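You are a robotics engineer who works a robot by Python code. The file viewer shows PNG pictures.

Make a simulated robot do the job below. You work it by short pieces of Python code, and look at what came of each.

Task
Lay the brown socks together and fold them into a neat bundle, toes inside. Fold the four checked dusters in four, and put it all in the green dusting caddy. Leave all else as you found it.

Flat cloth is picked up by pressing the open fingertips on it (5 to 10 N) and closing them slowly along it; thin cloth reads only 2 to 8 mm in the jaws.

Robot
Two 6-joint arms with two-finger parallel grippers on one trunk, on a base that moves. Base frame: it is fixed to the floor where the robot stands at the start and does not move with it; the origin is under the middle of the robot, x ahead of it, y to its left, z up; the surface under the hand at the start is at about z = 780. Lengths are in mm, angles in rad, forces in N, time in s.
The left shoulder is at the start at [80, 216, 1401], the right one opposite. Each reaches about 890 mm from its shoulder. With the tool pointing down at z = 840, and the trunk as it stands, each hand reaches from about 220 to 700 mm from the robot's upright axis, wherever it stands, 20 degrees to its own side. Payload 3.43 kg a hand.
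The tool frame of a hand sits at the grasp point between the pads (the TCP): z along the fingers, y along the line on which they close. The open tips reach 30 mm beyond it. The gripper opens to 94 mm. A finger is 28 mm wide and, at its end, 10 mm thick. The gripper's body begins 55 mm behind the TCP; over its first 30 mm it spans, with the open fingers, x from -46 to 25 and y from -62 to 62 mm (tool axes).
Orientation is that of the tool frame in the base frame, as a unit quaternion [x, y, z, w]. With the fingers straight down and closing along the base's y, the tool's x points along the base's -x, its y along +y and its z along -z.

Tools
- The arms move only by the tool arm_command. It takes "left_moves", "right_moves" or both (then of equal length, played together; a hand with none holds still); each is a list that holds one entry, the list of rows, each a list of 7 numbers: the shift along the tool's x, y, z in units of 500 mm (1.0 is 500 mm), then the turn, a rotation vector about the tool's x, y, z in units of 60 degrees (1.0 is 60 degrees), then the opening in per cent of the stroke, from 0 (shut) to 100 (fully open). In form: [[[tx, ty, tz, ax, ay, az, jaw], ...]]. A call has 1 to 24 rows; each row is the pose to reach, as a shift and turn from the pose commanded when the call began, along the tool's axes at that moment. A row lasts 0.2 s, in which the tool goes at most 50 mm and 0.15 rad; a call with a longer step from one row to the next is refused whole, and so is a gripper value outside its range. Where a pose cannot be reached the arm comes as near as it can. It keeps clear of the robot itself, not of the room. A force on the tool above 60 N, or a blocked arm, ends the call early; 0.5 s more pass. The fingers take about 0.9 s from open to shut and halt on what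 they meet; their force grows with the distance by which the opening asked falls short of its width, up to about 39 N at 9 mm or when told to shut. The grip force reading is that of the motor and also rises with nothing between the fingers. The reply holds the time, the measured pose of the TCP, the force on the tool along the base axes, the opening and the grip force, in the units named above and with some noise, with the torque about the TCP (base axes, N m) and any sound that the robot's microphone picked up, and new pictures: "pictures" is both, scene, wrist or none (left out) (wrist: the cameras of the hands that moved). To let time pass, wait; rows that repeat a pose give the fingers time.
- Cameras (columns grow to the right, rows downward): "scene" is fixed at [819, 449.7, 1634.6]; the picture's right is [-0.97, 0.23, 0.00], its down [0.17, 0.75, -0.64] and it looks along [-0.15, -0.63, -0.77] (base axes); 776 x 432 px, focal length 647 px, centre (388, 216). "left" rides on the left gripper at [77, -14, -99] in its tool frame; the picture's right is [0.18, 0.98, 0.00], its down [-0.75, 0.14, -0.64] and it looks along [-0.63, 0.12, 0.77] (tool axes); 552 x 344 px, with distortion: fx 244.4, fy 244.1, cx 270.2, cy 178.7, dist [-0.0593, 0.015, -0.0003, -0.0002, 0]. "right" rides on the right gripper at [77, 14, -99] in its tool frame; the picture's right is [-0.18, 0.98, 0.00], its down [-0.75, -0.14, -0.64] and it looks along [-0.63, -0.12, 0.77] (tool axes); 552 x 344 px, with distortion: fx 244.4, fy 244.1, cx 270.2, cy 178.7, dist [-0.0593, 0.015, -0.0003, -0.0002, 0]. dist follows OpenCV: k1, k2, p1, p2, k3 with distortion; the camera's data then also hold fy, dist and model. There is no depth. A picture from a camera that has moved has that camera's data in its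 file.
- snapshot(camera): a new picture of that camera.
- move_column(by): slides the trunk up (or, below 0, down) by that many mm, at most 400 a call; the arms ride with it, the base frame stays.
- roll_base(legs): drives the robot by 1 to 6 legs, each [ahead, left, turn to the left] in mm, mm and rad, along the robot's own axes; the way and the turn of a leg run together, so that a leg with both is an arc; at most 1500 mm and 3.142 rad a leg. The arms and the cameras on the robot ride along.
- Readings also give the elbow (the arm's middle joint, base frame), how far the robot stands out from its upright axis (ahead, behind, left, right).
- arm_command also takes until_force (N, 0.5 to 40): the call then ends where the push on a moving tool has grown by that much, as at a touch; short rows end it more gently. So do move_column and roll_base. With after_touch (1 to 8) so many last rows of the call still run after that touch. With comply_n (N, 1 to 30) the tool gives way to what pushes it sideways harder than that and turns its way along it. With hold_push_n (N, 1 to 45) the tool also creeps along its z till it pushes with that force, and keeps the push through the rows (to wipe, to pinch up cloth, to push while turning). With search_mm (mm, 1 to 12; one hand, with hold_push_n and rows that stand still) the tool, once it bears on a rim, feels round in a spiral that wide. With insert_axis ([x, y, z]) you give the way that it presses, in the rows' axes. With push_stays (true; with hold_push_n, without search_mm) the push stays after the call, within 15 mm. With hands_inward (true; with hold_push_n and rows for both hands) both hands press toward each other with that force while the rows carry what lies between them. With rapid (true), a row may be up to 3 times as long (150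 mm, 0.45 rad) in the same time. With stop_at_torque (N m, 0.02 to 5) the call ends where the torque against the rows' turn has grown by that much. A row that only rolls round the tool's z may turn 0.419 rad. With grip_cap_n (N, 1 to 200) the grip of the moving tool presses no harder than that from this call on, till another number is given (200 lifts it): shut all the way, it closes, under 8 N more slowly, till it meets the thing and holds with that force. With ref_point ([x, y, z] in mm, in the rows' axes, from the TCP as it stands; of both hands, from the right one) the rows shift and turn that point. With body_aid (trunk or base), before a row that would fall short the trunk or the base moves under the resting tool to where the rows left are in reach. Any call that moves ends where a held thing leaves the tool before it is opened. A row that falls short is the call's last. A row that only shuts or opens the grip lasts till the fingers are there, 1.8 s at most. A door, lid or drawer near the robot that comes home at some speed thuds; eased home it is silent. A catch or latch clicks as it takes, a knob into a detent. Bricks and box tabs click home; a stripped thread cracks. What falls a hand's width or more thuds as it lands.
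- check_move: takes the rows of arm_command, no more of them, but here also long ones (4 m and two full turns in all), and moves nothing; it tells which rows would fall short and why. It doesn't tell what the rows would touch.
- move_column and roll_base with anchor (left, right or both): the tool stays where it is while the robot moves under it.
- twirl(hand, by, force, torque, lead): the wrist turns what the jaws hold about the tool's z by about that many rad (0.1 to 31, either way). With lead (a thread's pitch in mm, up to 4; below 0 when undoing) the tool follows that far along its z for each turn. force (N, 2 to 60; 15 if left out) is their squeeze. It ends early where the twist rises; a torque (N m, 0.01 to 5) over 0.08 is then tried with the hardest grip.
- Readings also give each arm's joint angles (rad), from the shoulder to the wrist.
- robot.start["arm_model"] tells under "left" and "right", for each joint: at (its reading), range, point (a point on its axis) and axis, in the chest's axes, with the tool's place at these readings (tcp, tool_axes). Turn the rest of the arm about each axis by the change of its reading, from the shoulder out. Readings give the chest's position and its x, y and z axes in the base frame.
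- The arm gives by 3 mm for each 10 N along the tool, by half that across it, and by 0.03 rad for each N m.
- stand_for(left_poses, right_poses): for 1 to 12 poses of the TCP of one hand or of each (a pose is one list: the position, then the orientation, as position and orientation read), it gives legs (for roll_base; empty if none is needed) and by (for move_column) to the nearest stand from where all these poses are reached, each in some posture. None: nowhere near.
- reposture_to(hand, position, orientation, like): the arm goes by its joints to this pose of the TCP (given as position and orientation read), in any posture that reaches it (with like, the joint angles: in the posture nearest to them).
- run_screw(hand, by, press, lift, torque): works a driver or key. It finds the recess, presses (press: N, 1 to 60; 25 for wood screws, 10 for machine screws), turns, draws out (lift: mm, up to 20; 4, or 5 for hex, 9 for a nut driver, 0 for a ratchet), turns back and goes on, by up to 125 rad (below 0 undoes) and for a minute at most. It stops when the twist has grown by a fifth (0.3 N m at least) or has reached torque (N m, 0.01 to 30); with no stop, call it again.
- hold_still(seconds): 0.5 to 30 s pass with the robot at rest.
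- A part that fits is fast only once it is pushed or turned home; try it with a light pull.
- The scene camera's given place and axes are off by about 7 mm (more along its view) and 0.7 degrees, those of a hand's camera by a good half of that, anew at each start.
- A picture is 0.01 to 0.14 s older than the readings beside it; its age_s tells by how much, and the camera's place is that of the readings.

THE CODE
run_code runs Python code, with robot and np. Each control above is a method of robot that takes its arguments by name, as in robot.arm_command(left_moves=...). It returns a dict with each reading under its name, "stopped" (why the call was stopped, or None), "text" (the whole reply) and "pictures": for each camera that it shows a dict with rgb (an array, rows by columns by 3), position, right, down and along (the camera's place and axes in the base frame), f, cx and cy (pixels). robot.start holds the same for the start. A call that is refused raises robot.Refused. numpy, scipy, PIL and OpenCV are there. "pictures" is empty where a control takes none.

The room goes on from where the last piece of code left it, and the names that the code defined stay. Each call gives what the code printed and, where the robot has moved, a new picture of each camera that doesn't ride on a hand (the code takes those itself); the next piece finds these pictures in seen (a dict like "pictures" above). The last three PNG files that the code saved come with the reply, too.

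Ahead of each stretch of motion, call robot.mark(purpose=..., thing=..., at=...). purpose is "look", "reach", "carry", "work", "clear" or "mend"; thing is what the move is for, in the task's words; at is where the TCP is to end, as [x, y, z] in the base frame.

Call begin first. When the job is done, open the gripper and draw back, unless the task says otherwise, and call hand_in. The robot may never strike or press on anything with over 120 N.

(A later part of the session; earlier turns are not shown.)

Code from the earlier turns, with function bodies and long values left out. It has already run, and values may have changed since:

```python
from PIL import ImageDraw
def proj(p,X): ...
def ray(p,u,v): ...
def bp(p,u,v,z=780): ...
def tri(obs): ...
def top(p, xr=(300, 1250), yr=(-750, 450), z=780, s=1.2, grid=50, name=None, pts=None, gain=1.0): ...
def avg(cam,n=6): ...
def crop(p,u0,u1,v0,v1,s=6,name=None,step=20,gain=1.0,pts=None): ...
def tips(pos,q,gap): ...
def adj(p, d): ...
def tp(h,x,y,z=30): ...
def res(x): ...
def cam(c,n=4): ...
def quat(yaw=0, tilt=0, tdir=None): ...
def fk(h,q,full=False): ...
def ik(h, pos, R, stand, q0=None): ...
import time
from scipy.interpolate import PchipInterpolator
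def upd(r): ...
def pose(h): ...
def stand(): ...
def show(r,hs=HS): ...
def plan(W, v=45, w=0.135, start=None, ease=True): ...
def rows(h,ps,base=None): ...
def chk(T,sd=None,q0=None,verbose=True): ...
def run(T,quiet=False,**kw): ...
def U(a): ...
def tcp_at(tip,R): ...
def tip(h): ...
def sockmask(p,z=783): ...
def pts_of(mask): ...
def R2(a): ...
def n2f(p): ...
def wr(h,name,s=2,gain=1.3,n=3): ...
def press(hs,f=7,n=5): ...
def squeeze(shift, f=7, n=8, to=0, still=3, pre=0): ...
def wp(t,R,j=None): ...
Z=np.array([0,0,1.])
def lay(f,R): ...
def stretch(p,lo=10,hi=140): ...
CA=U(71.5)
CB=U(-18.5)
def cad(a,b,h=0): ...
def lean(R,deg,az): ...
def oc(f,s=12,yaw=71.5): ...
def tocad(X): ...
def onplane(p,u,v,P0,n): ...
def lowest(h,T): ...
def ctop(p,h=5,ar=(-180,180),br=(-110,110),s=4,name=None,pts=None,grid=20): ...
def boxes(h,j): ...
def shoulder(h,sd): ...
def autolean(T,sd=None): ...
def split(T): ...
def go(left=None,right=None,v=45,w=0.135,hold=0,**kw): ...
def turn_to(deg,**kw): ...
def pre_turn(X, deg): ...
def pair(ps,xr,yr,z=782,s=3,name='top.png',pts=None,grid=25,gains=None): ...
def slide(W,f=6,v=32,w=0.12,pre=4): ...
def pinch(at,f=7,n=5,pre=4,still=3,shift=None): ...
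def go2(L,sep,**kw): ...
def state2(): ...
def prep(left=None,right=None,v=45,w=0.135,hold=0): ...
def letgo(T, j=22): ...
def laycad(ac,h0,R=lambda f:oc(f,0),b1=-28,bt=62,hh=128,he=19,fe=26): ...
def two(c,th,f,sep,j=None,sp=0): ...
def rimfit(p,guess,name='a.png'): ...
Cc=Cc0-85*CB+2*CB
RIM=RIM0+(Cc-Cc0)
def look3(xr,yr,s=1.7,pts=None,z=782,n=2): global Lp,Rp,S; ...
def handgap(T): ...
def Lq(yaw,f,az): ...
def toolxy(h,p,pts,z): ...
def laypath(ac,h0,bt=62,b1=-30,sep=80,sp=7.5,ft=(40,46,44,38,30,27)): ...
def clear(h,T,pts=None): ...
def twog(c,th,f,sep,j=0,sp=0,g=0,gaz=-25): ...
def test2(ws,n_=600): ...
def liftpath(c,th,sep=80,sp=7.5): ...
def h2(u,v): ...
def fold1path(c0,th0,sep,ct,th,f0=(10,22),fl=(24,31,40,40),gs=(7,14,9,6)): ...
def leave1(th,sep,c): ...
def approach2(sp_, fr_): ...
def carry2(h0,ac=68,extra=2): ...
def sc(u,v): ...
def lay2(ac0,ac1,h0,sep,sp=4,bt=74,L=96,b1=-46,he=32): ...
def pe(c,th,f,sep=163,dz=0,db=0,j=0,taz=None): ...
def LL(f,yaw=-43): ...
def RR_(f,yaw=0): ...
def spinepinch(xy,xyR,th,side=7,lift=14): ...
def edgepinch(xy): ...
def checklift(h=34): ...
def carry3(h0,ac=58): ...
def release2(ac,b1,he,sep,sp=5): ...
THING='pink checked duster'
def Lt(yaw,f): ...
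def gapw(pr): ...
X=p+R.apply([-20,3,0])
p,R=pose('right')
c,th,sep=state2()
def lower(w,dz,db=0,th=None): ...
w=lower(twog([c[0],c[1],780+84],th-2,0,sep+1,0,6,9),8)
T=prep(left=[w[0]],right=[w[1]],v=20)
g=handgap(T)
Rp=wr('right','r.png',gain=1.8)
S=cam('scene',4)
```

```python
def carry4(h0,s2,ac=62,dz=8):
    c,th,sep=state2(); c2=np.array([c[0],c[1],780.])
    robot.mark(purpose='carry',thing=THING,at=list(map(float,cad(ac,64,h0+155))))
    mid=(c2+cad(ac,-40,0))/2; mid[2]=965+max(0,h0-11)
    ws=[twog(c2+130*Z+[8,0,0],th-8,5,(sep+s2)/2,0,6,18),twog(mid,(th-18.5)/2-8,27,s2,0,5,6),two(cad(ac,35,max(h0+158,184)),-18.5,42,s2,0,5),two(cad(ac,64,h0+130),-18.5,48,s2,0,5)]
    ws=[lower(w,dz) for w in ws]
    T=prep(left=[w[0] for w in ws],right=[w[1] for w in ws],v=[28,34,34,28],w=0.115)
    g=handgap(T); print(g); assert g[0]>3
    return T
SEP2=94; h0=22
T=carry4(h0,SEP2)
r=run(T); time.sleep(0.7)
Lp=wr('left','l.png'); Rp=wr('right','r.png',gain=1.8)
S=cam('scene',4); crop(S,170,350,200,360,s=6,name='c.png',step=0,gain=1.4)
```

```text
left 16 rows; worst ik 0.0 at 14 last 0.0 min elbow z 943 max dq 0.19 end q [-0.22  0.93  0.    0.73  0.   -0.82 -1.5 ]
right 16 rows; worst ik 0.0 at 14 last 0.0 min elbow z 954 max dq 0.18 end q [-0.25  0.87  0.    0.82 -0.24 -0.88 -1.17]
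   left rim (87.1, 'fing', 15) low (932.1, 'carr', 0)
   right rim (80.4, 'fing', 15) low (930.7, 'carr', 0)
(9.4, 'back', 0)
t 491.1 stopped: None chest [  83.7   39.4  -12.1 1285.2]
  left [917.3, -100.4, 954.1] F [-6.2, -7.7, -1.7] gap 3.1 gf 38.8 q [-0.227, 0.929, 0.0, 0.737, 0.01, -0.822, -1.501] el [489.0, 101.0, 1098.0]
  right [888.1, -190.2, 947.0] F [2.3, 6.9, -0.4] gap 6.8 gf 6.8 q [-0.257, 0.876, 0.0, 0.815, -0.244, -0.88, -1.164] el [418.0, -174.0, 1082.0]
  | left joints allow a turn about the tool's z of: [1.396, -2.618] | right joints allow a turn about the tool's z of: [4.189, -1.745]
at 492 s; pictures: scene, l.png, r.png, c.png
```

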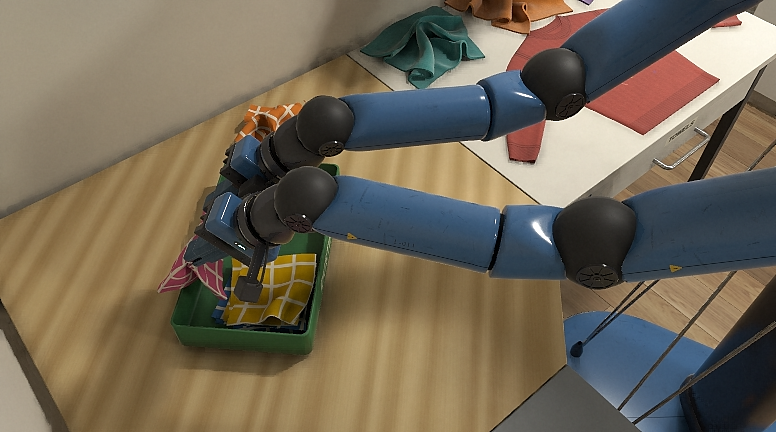

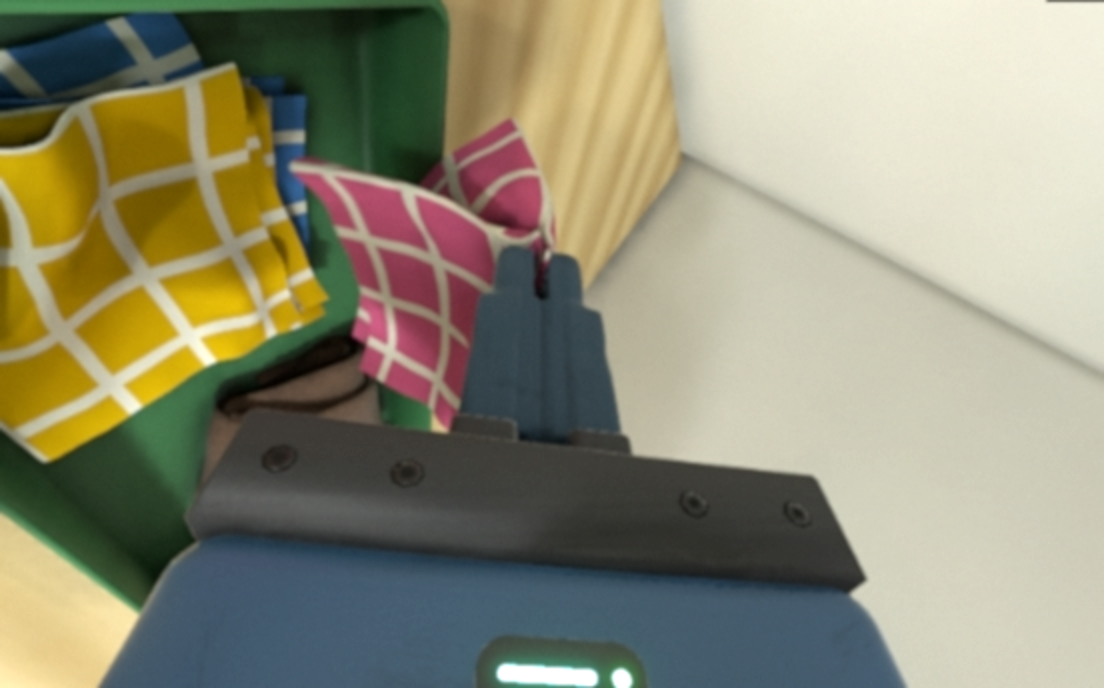

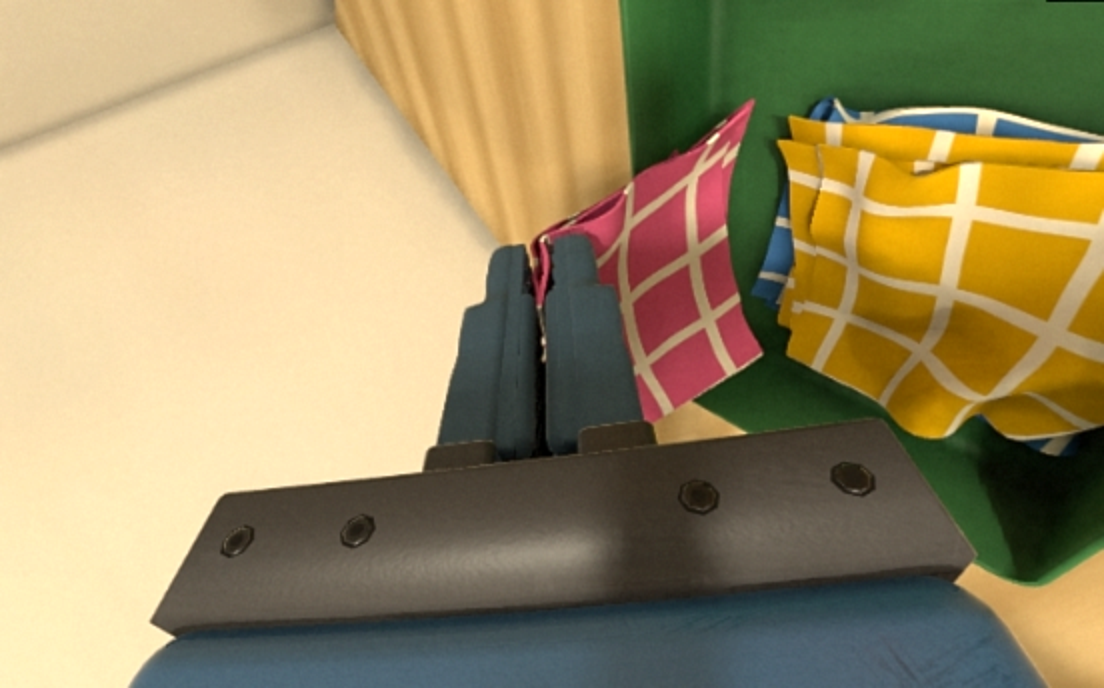

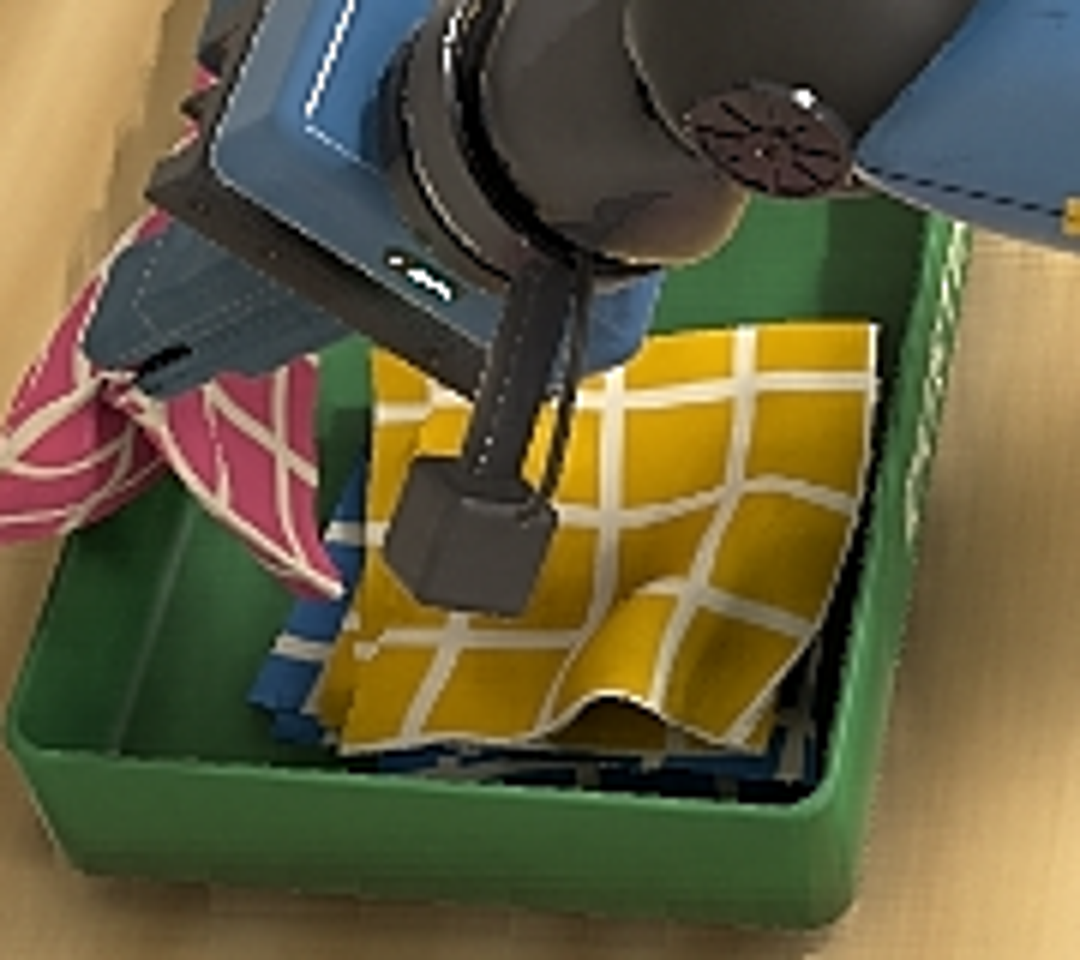

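```python
def s6(u,v,u0=170,v0=200,s=6): return (u0+u/s-.5,v0+v/s-.5)
def tc(obs,name=''):
    X,e=tri(obs); print(name,tocad(X).round(0),np.round(e,1)); return X
print('tips',tocad(tip('left')).round(),tocad(tip('right')).round())
tc([(Lp,*h2(293,166)),(S,*s6(343,597)),(Rp,*h2(763,354))],'near spine corner')
tc([(Lp,*h2(513,120)),(S,158,291)],'far spine corner')
tc([(Lp,*h2(352,332)),(Rp,*h2(754,100))],'near free corner (lower layer)')
tc([(Lp,*h2(235,63)),(S,*s6(338,752)),(Rp,*h2(787,353))],'yellow far-left')
tc([(Lp,*h2(45,462)),(S,*s6(878,324))],'yellow near-right')
tc([(Lp,*h2(145,277)),(S,*s6(608,517)),(Rp,*h2(948,291))],'yellow centre')
tc([(Lp,*h2(117,382)),(S,*s6(612,400)),(Rp,*h2(965,213))],'yellow right mid')
tc([(Lp,*h2(22,255)),(S,*s6(693,592))],'yellow wave')
tc([(Lp,*h2(62,330)),(S,*s6(738,488)),(Rp,*h2(1053,335))],'yellow near')
tc([(Lp,*h2(232,247)),(Rp,*h2(852,262))],'yellow far mid')
tc([(Lp,*h2(327,298)),(Rp,*h2(779,140))],'yellow far right')
print(Cc[2], tocad(RIM).min(0) if False else np.array([tocad(x) for x in RIM]).min(0),np.array([tocad(x) for x in RIM]).max(0))
```

```text
tips [106.  64. 152.] [ 17.  65. 145.]
near spine corner [109.  36.  51.] [2.5 4.3 1.7]
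far spine corner [126. 121.  82.] [0.5 0.5]
near free corner (lower layer) [ 1. 62. 39.] [0.7 0.7]
yellow far-left [135.  36.  19.] [1.3 3.6 2.2]
yellow near-right [ -1. -79.  29.] [1.7 1.7]
yellow centre [ 64. -17.  25.] [1.3 3.  1.8]
yellow right mid [ 31. -23.  36.] [18.8  8.  12.5]
yellow wave [ 83. -45.  22.] [0.2 0.2]
yellow near [ 60. -50.  35.] [2.3 4.3 2.2]
yellow far mid [65. 19. 25.] [0.7 0.7]
yellow far right [20. 56. 27.] [0.6 0.6]
782.0 [-163.  -95.   20.] [163.  95.  62.]
at 492 s; pictures: none, as the robot has not moved
```

```python
def lay3(ac0,ac1,h0,sep,sp=5,bt=72,L=96,b1=-46,he=42,fe=38,dz=8,db=4):
    th=-18.5; b0=b1+L
    P=[(ac0,bt,h0+L,50,1),(ac0,b0,h0+L,47,1)]+[(ac0+(ac1-ac0)*k,b0-L*np.sin(np.radians(a)),max(he+7,h0+L*np.cos(np.radians(a))),47+(fe-47)*k,1-k) for a,k in ((22,.3),(45,.65),(62,.9))]+[(ac1,b1,he,fe,0)]
    return [lower(two(cad(a,b,h),th,f,sep,0,sp),dz*k,db*(1-k),th) for a,b,h,f,k in P]
for fe in (25,32,38,44):
    ws=lay3(64,67,23,86,he=42,fe=fe); print(fe,test2(ws,60))
```

```text
25 ((9.3, 'back', 5), (20.0, 'fing', 5), (23.6, 'fing', 5), 'every row is in reach')
32 ((9.4, 'back', 4), (15.0, 'fing', 5), (18.3, 'fing', 5), 'every row is in reach')
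38 ((9.5, 'back', 4), (10.3, 'fing', 5), (13.5, 'fing', 5), 'every row is in reach')
44 ((9.6, 'back', 4), (5.4, 'fing', 5), (8.2, 'fing', 5), 'every row is in reach')
at 492 s; pictures: scene
```

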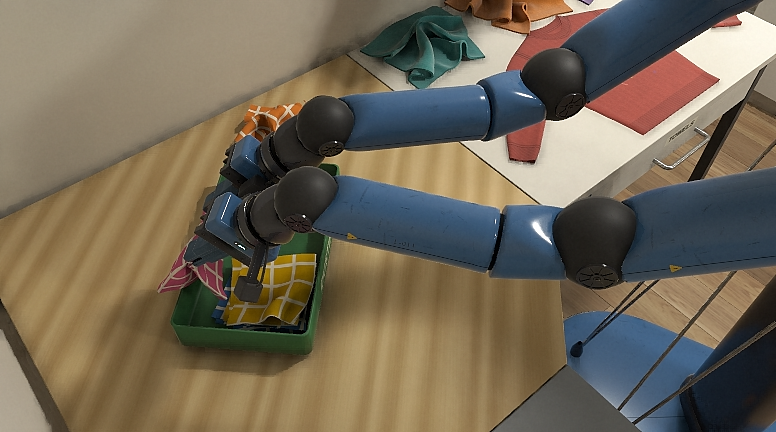

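```python
SEP2=86
ws=lay3(64,67,23,SEP2,he=42,fe=34)
robot.mark(purpose='carry',thing=THING,at=list(map(float,ws[-1][0][0])))
T=prep(left=[w[0] for w in ws[:3]],right=[w[1] for w in ws[:3]],v=22,w=0.1); print(handgap(T))
r=run(T); time.sleep(0.3)
Lp=wr('left','l.png'); Rp=wr('right','r.png',gain=1.8)
S=cam('scene',4); crop(S,170,350,200,360,s=6,name='c.png',step=0,gain=1.4)
```

```text
left 6 rows; worst ik 0.0 at 2 last 0.0 min elbow z 1049 max dq 0.17 end q [-0.23  0.76  0.    0.97  0.01 -0.98 -1.49]
right 6 rows; worst ik 0.0 at 4 last 0.0 min elbow z 1043 max dq 0.14 end q [-0.29  0.74  0.    1.   -0.22 -1.01 -1.16]
   left rim (56.2, 'fing', 5) low (909.9, 'body', 2)
   right rim (53.2, 'fing', 1) low (901.9, 'body', 2)
(10.4, 'back', 5)
t 493.7 stopped: None chest [  83.7   39.3  -12.1 1285.2]
  left [872.8, -82.9, 916.9] F [-4.3, -8.3, -0.3] gap 3.1 gf 39.1 q [-0.232, 0.764, 0.0, 0.977, 0.002, -0.984, -1.489] el [457.0, 115.0, 1049.0]
  right [843.5, -172.2, 909.9] F [2.0, 5.5, -0.2] gap 6.8 gf 6.4 q [-0.284, 0.731, 0.0, 1.011, -0.216, -1.005, -1.166] el [386.0, -168.0, 1041.0]
  | left joints allow a turn about the tool's z of: [1.396, -2.443] | right joints allow a turn about the tool's z of: [4.189, -1.745]
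at 494 s; pictures: scene, l.png, r.png, c.png
```

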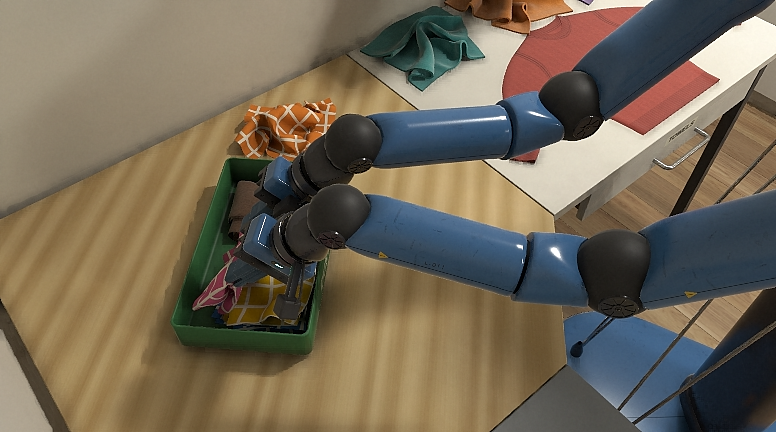

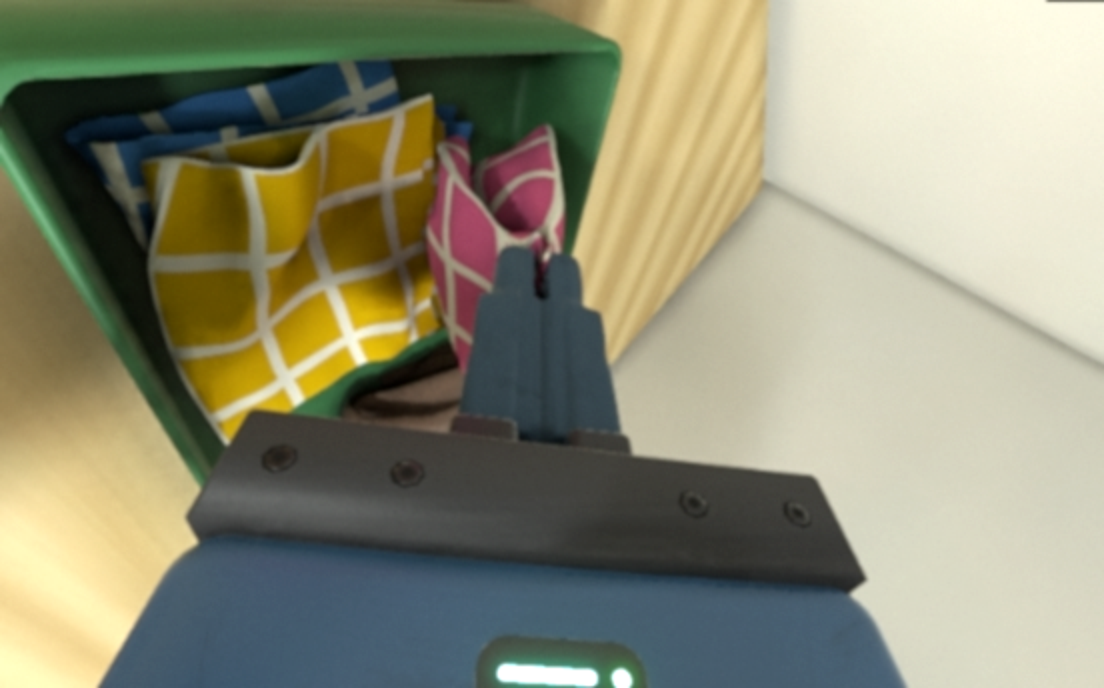

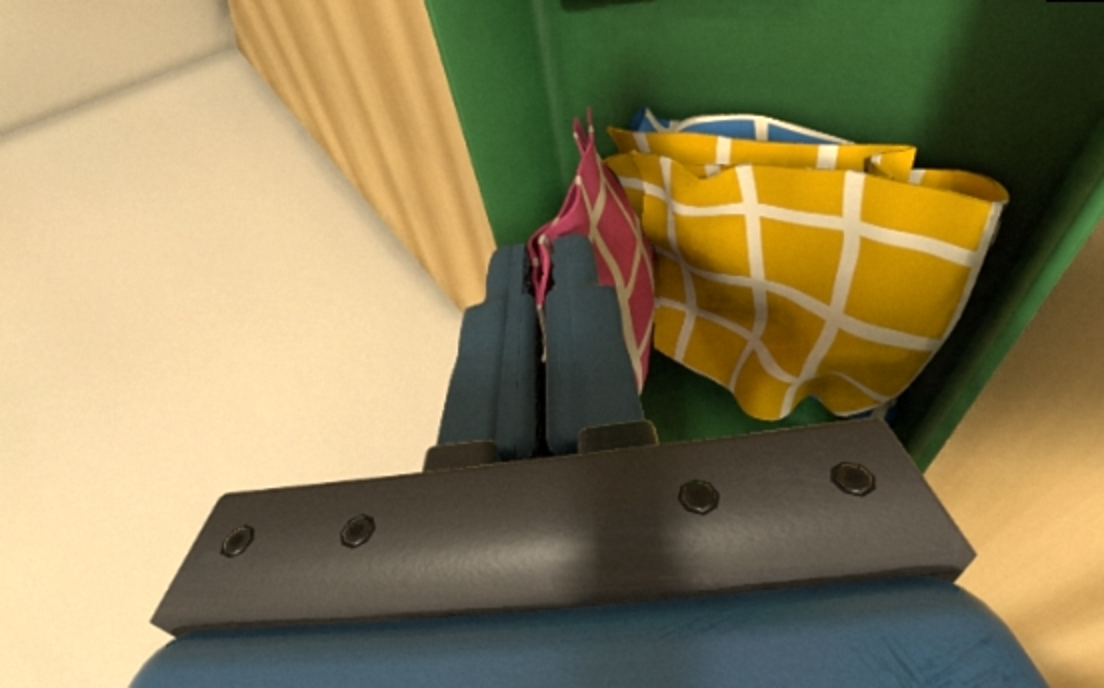

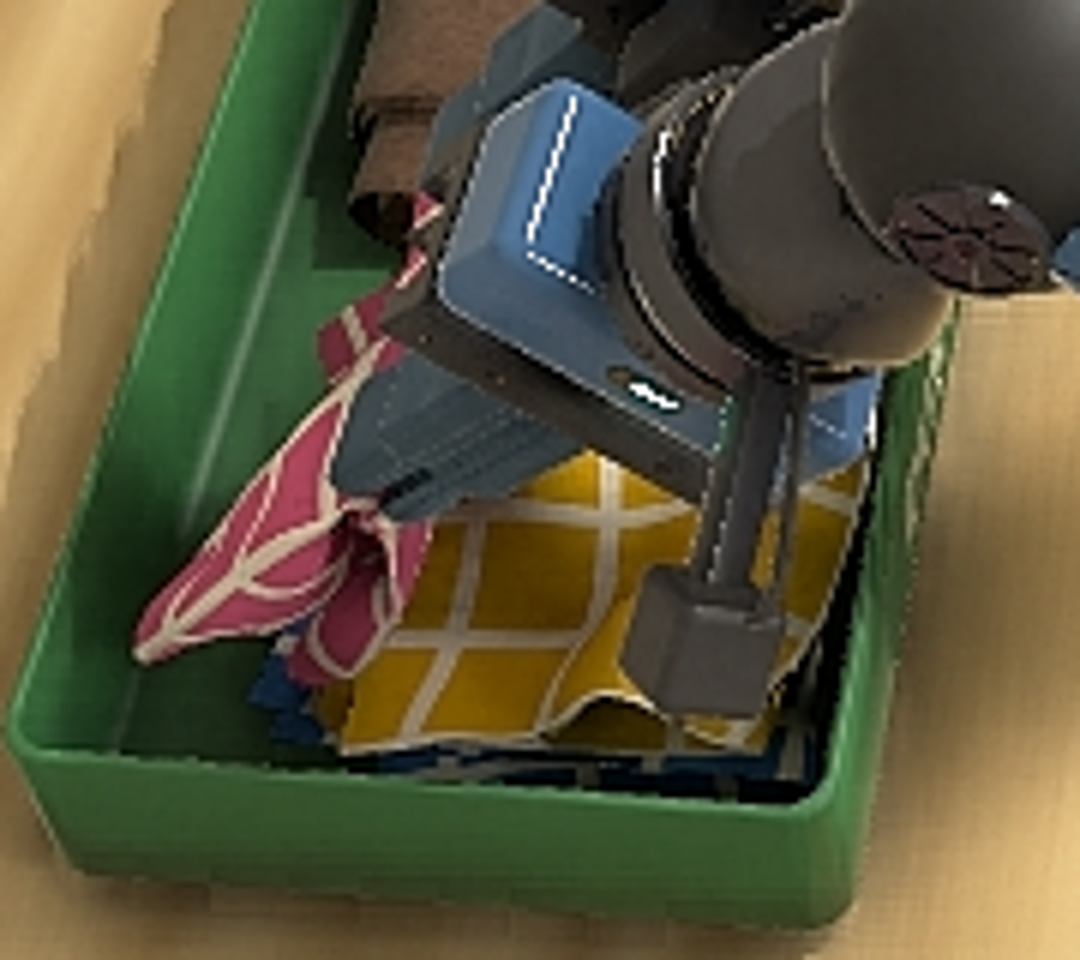

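```python
print(tocad(tip('left')).round(),tocad(tip('right')).round())
SEP2=84
ws=lay3(64,67,23,SEP2,he=42,fe=34)
T=prep(left=[w[0] for w in ws[3:]],right=[w[1] for w in ws[3:]],v=22,w=0.1); g=handgap(T); print(g); assert g[0]>3
r=run(T); time.sleep(0.3)
print(tocad(tip('left')).round(),tocad(tip('right')).round())
Lp=wr('left','l.png'); Rp=wr('right','r.png',gain=1.8)
S=cam('scene',4); crop(S,170,350,200,360,s=6,name='c.png',step=0,gain=1.4)
```

```text
[109.  14. 113.] [ 20.  15. 106.]
left 6 rows; worst ik 0.0 at 4 last 0.0 min elbow z 1017 max dq 0.05 end q [-0.24  0.64  0.    1.05  0.02 -1.09 -1.48]
right 6 rows; worst ik 0.0 at 4 last 0.0 min elbow z 1018 max dq 0.05 end q [-0.31  0.64  0.    1.04 -0.17 -1.11 -1.14]
   left rim (13.4, 'fing', 5) low (857.6, 'body', 5)
   right rim (16.8, 'fing', 5) low (857.6, 'body', 5)
(7.5, 'back', 4)
t 495.8 stopped: None chest [  83.8   39.2  -12.1 1285.2]
  left [819.8, -63.2, 847.4] F [-1.1, -5.5, 0.6] gap 3.1 gf 38.9 q [-0.236, 0.637, 0.0, 1.054, 0.019, -1.089, -1.471] el [428.0, 128.0, 1016.0]
  right [794.5, -151.4, 847.9] F [0.6, 2.9, -2.0] gap 6.8 gf 6.7 q [-0.312, 0.648, 0.0, 1.04, -0.175, -1.117, -1.138] el [363.0, -163.0, 1018.0]
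  | left joints allow a turn about the tool's z of: [1.396, -2.618] | right joints allow a turn about the tool's z of: [2.618, -1.745]
[111. -46.  41.] [ 24. -42.  41.]
at 496 s; pictures: scene, l.png, r.png, c.png
```

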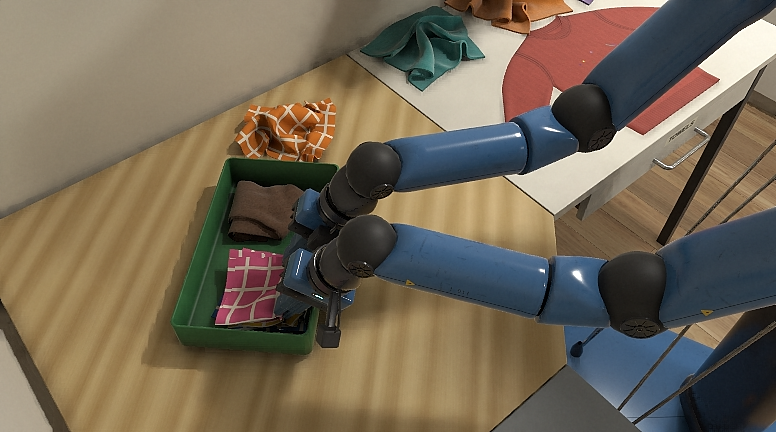

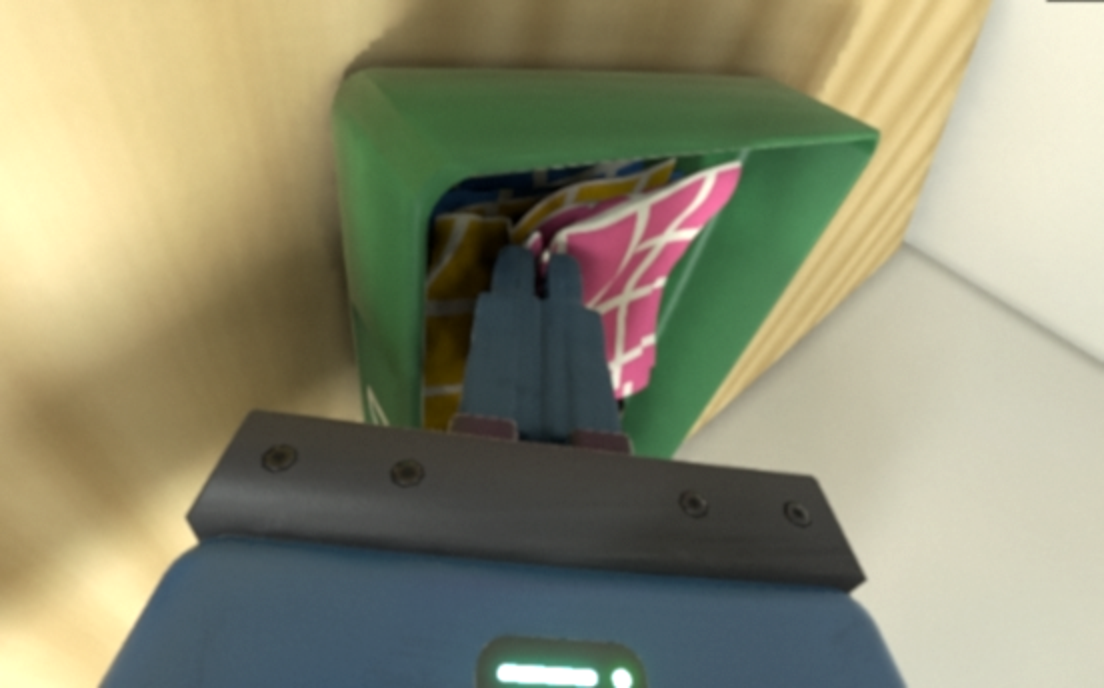

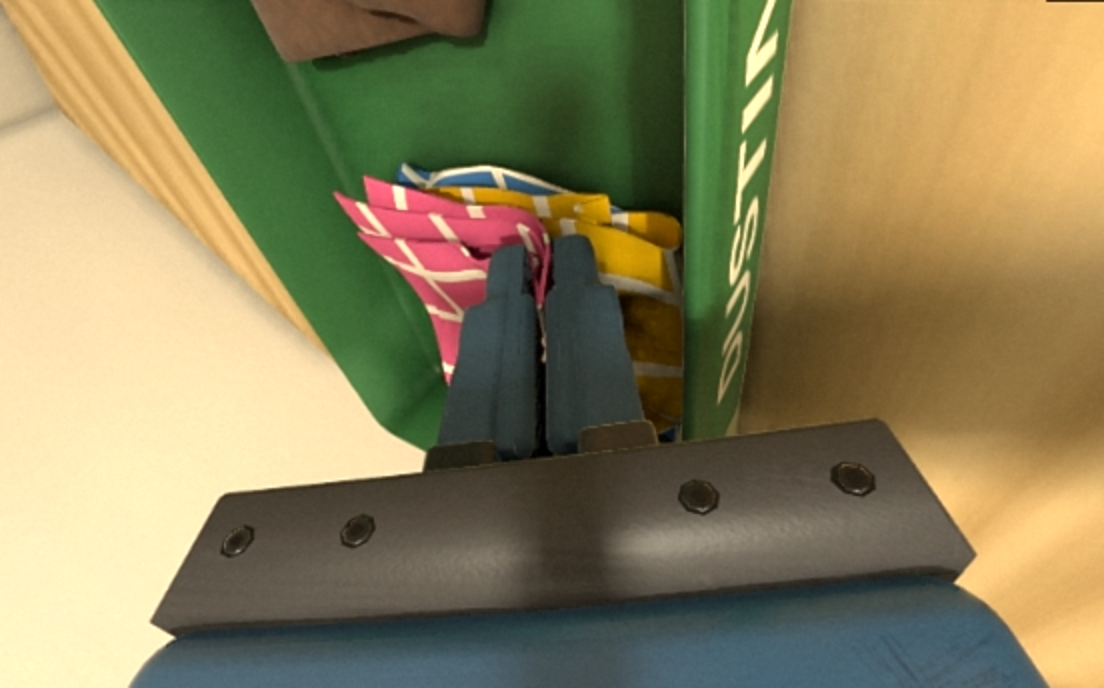

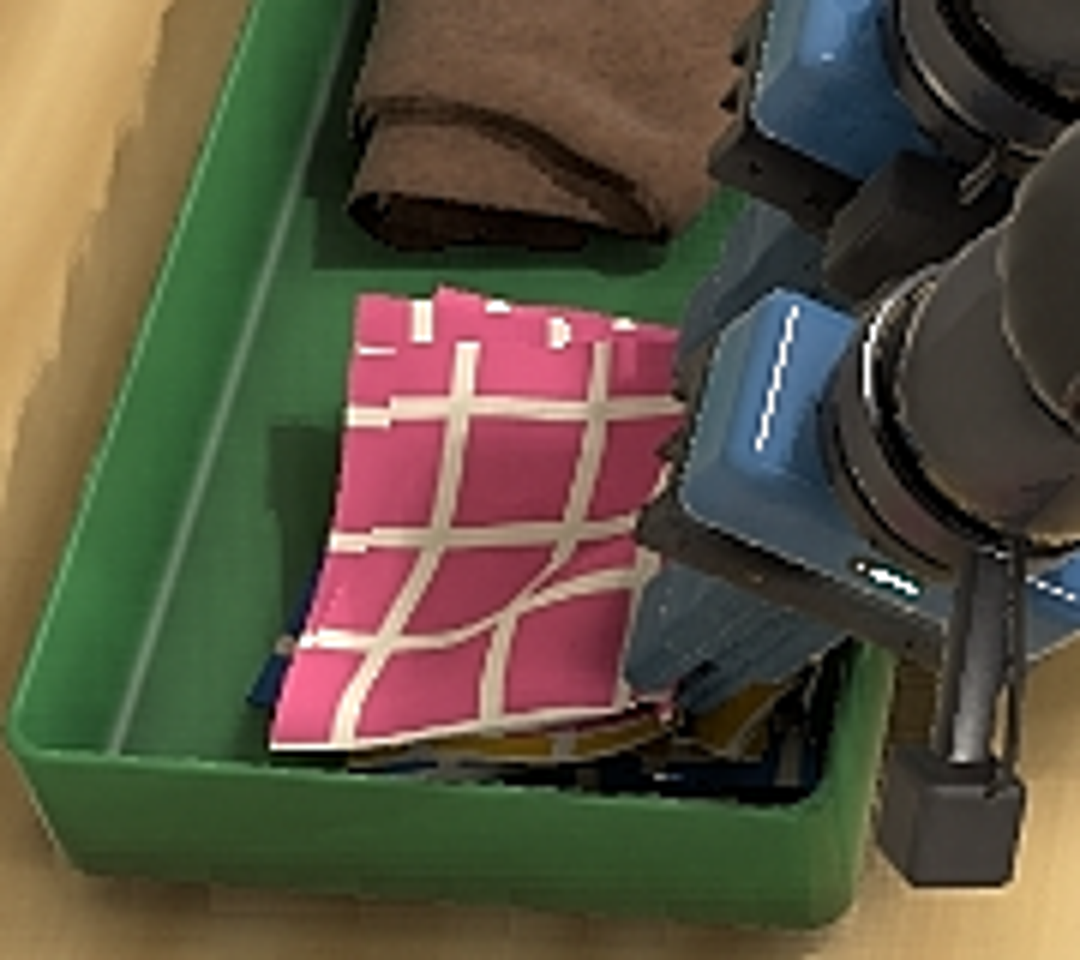

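```python
def release3(fe,j=15):
    W={}
    for h,sg in (('left',1),('right',-1)):
        p,R=pose(h); ax=CB*np.sin(np.radians(fe))-Z*np.cos(np.radians(fe))
        W[h]=[(p-30*ax+1*Z+sg*1*CA,R,j),(p-78*ax+8*Z+sg*5*CA,R,j+5)]
    robot.mark(purpose='clear',thing=THING,at=list(map(float,W['left'][-1][0])))
    T=letgo(prep(left=W['left'],right=W['right'],v=[14,28]),j)
    for h in T: T[h]=[T[h][0]]+T[h]; c=clear(h,T[h]); print(c); assert c[0]>3
    g=handgap(T); print(g); assert g[0]>3
    return run(T)
r=release3(34); time.sleep(0.5)
Lp=wr('left','l.png'); Rp=wr('right','r.png',gain=1.8)
S=cam('scene',4); crop(S,170,350,200,360,s=6,name='c.png',step=0,gain=1.4)
```

```text
left 6 rows; worst ik 0.0 at 2 last 0.0 min elbow z 992 max dq 0.11 end q [-0.24  0.53  0.    1.46  0.02 -1.39 -1.47]
right 6 rows; worst ik 0.0 at 5 last 0.0 min elbow z 996 max dq 0.1 end q [-0.34  0.55  0.    1.44 -0.17 -1.42 -1.17]
   left rim (5.8, 'fing', 2) low (861.7, 'body', 0)
   right rim (9.3, 'fing', 2) low (862.9, 'body', 0)
(4.9, 'fing', 2)
(8.6, 'fing', 2)
(9.0, 'back', 2)
t 499.0 stopped: None chest [  83.9   39.3  -12.1 1285.2]
  left [780.3, -44.1, 920.1] F [-1.3, -1.8, -1.8] gap 19.0 gf 0.0 q [-0.236, 0.534, 0.0, 1.461, 0.017, -1.395, -1.466] el [402.0, 140.0, 992.0]
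  right [751.3, -143.5, 921.2] F [-0.2, -1.1, 1.1] gap 19.7 gf 0.2 q [-0.335, 0.548, 0.0, 1.443, -0.171, -1.421, -1.169] el [335.0, -161.0, 995.0]
  | left joints allow a turn about the tool's z of: [1.396, -4.363] | right joints allow a turn about the tool's z of: [4.189, -1.745]
at 499 s; pictures: scene, l.png, r.png, c.png
```

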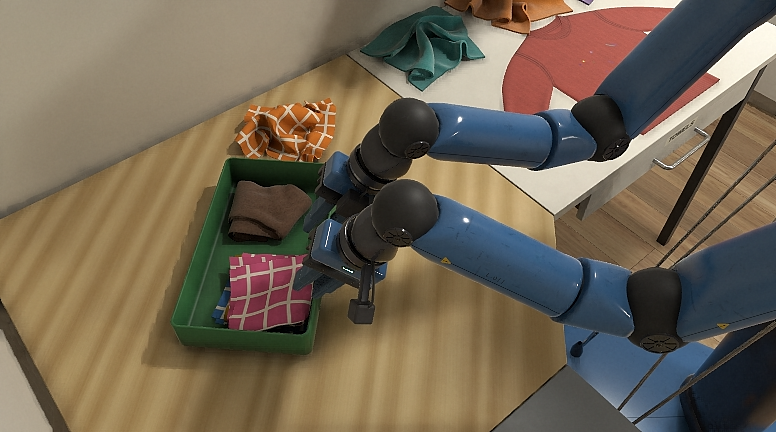

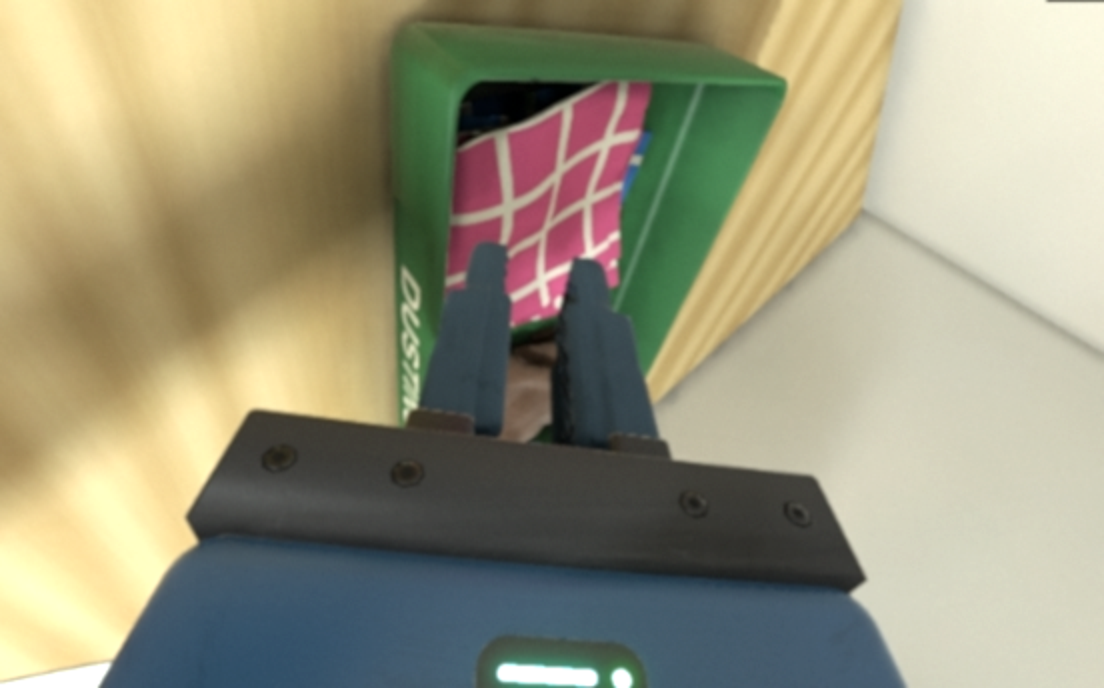

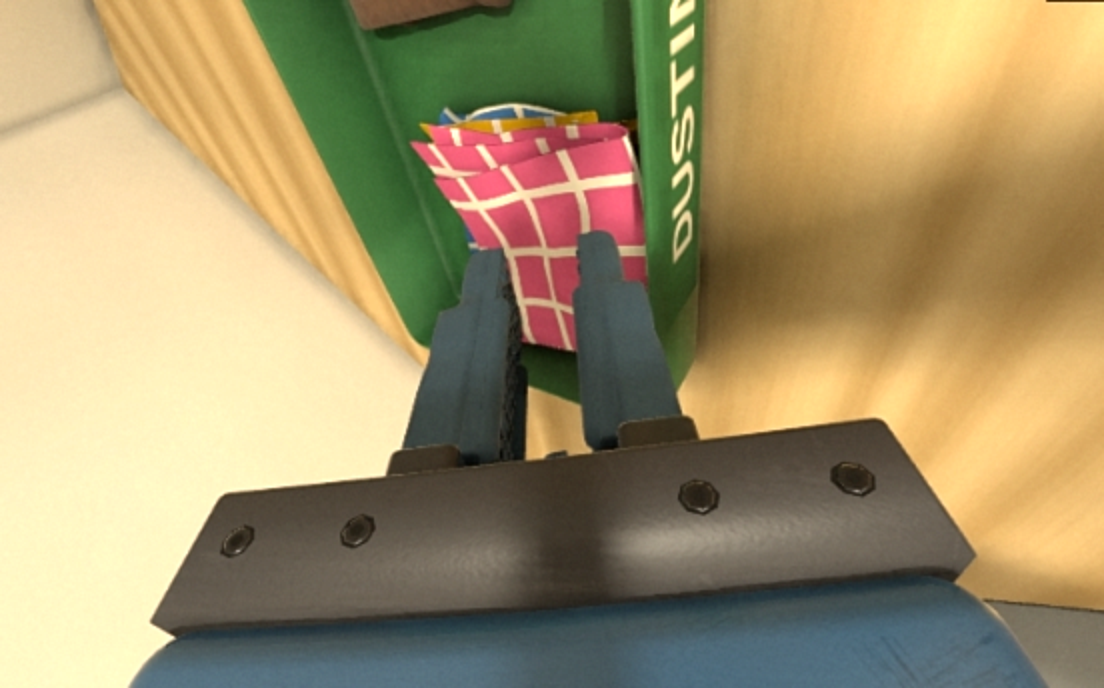

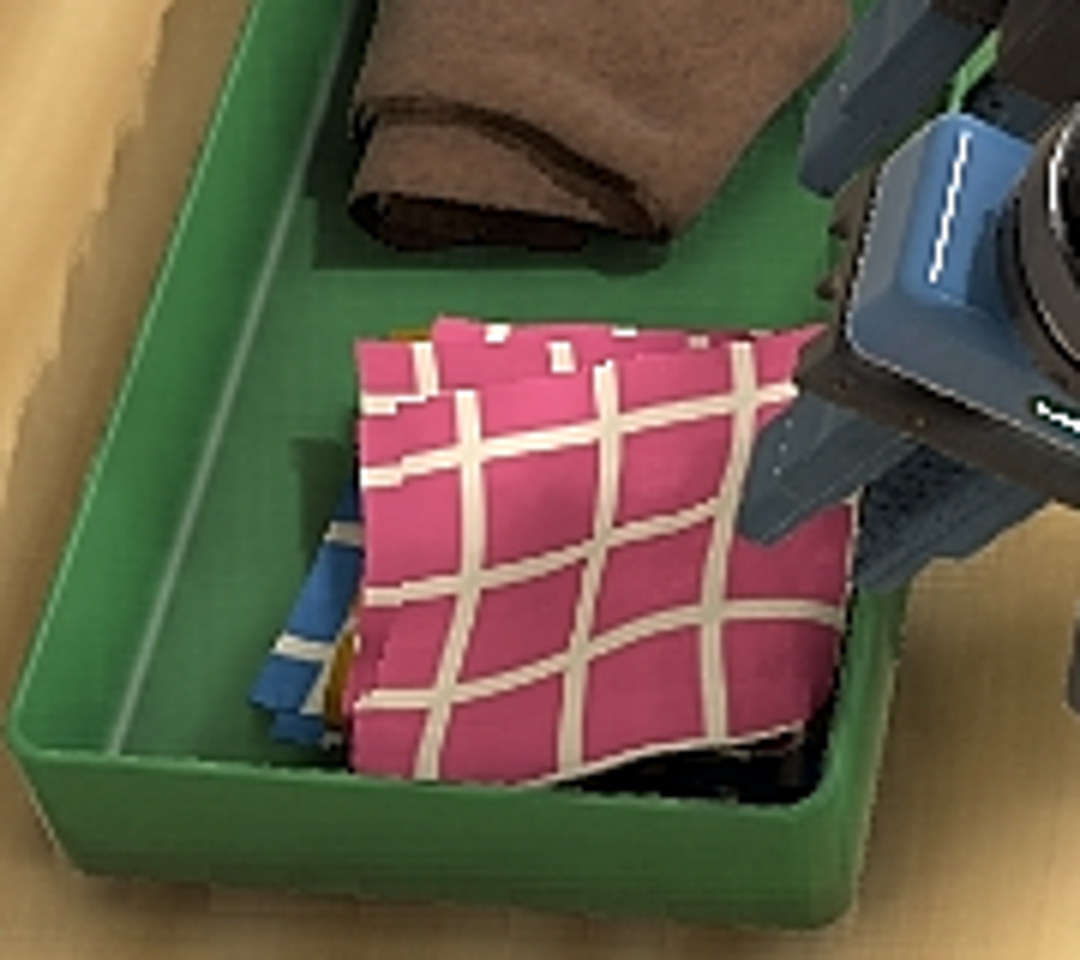

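```python
tc([(Lp,*h2(553,182)),(S,*s6(578,657)),(Rp,*h2(549,305))],'pink 1')
tc([(Lp,*h2(506,211)),(S,*s6(712,612))],'pink 2')
tc([(Lp,*h2(607,143)),(S,*s6(443,695))],'pink 3')
tc([(S,*s6(598,547)),(Rp,*h2(543,253))],'pink centre')
tc([(S,*s6(608,430)),(Rp,*h2(526,194))],'pink right mid')
tc([(S,*s6(742,400)),(Rp,*h2(577,184))],'pink right near')
tc([(S,*s6(356,340)),(Rp,*h2(412,141))],'pink corner 2nd')
tc([(S,*s6(362,407)),(Rp,*h2(433,176))],'pink corner top')
tc([(S,*s6(438,318)),(Rp,*h2(432,126))],'pink corner low')
tc([(Lp,*h2(497,132)),(S,*s6(716,740))],'pink spine near')
top(S,(620,900),(-620,-380),s=4,name='top.png',gain=1.3,z=783)
crop(S,220,350,85,175,s=9,name='c.png',step=0,gain=1.3)
```

```text
pink 1 [108. -21.  34.] [3.1 3.9 4.9]
pink 2 [101. -56.  44.] [0.7 0.7]
pink 3 [123.   8.  30.] [0.5 0.5]
pink centre [ 76. -19.  30.] [2.4 2.4]
pink right mid [ 41. -15.  31.] [1.3 1.3]
pink right near [ 31. -48.  34.] [1.5 1.5]
pink corner 2nd [19. 56. 29.] [1.1 1.1]
pink corner top [39. 50. 28.] [1.4 1.4]
pink corner low [10. 36. 30.] [1.2 1.2]
pink spine near [134. -62.  39.] [0. 0.]
at 499 s; pictures: top.png, c.png
```

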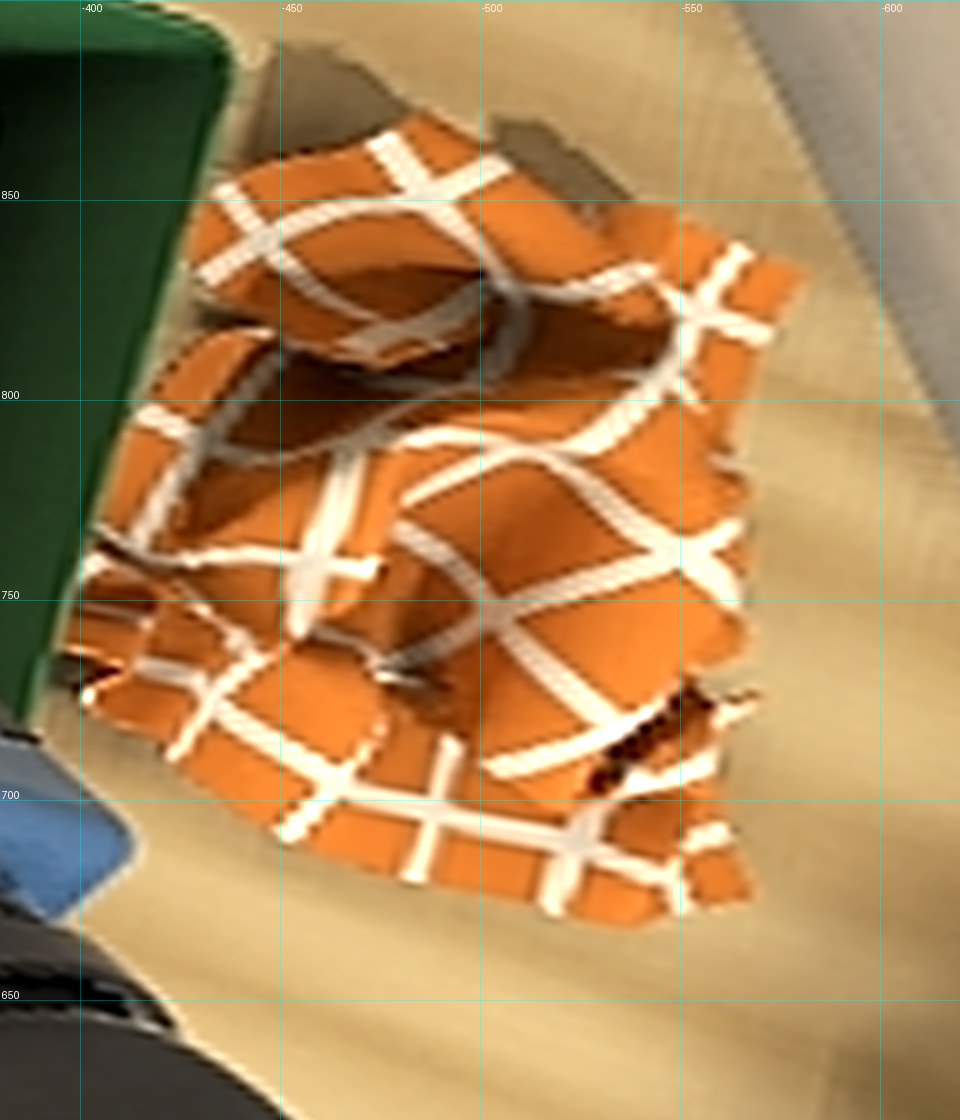

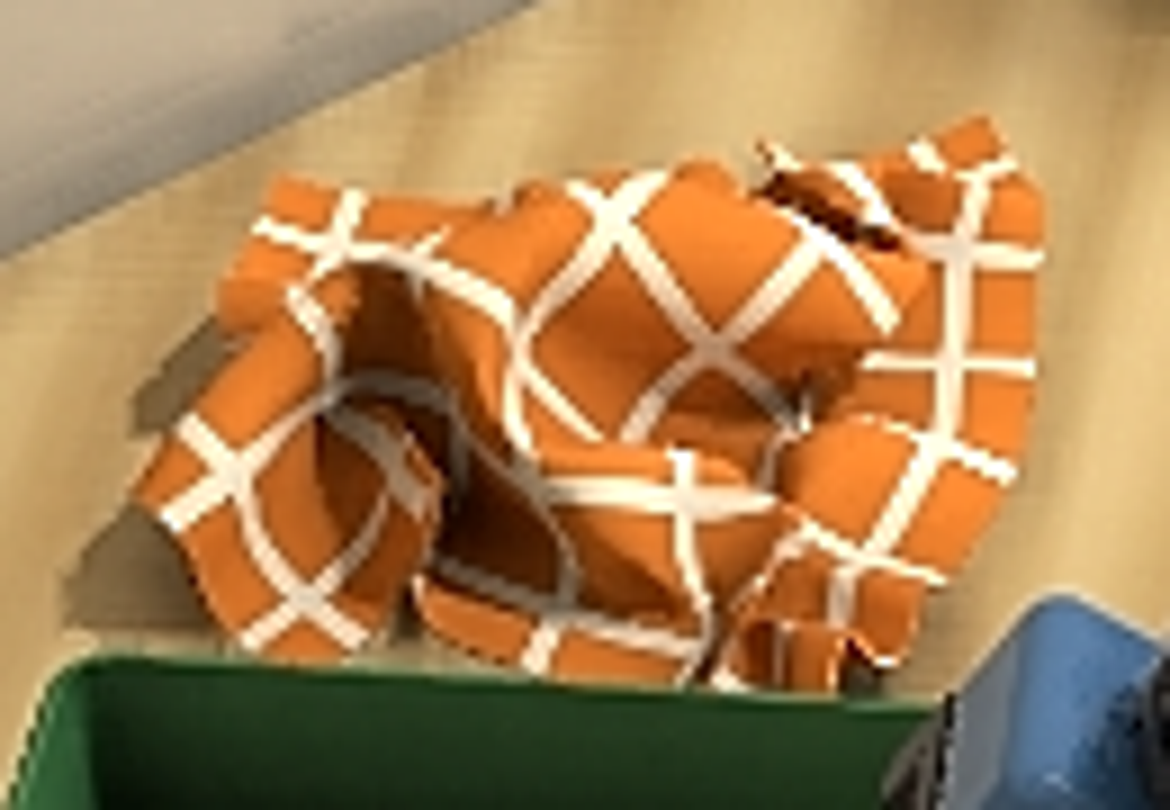

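```python
def tract(P,az0,L=220):
    P=np.array(P,float); t=np.r_[0,np.cumsum(np.linalg.norm(np.diff(P,axis=0),axis=1))]; s=np.arange(0,t[-1],2.); X=PchipInterpolator(t,P)(s)
    q=X[0]+L*U(az0)[:2]; out=[]
    for x in X:
        d_=q-x; d_/=np.linalg.norm(d_); q=x+L*d_; out.append((x,d_))
    return out
o=tract([(882,45),(835,78),(775,112),(705,138),(625,95),(572,0),(547,-130),(533,-262)],35); print(np.degrees(np.arctan2(*o[-1][1][::-1])))
def dia(x,d_):
    n=np.array([-d_[1],d_[0]]); c0=x-20*d_; return np.array([c0,c0+174*(d_+n),c0+348*d_,c0+174*(d_-n)])
def drawpath(P,az0,name):
    o=tract(P,az0); I=top(S,(300,950),(-700,200),s=1.3,gain=1.2); D=ImageDraw.Draw(I,'RGBA')
    f=lambda p:((200-p[1])*1.3,(950-p[0])*1.3)
    for x,d_ in o[50::45]+[o[-1]]:
        Q=dia(x,d_); D.line([f(p) for p in [*Q,Q[0]]],fill=(255,255,0,255),width=1)
    D.line([f(x) for x,_ in o],fill=(255,0,0,255),width=2); I.save(name); print(np.degrees(np.arctan2(*o[-1][1][::-1])),o[-1][0]+154*o[-1][1])
P=[(690,-553),(600,-505),(535,-440),(505,-350),(510,-240),(545,-110),(590,30)]
drawpath(P,34,'top.png')
```

```text
65.28513789697435
-89.57299974959892 [ 590.95 -124.55]
at 499 s; pictures: top.png
```

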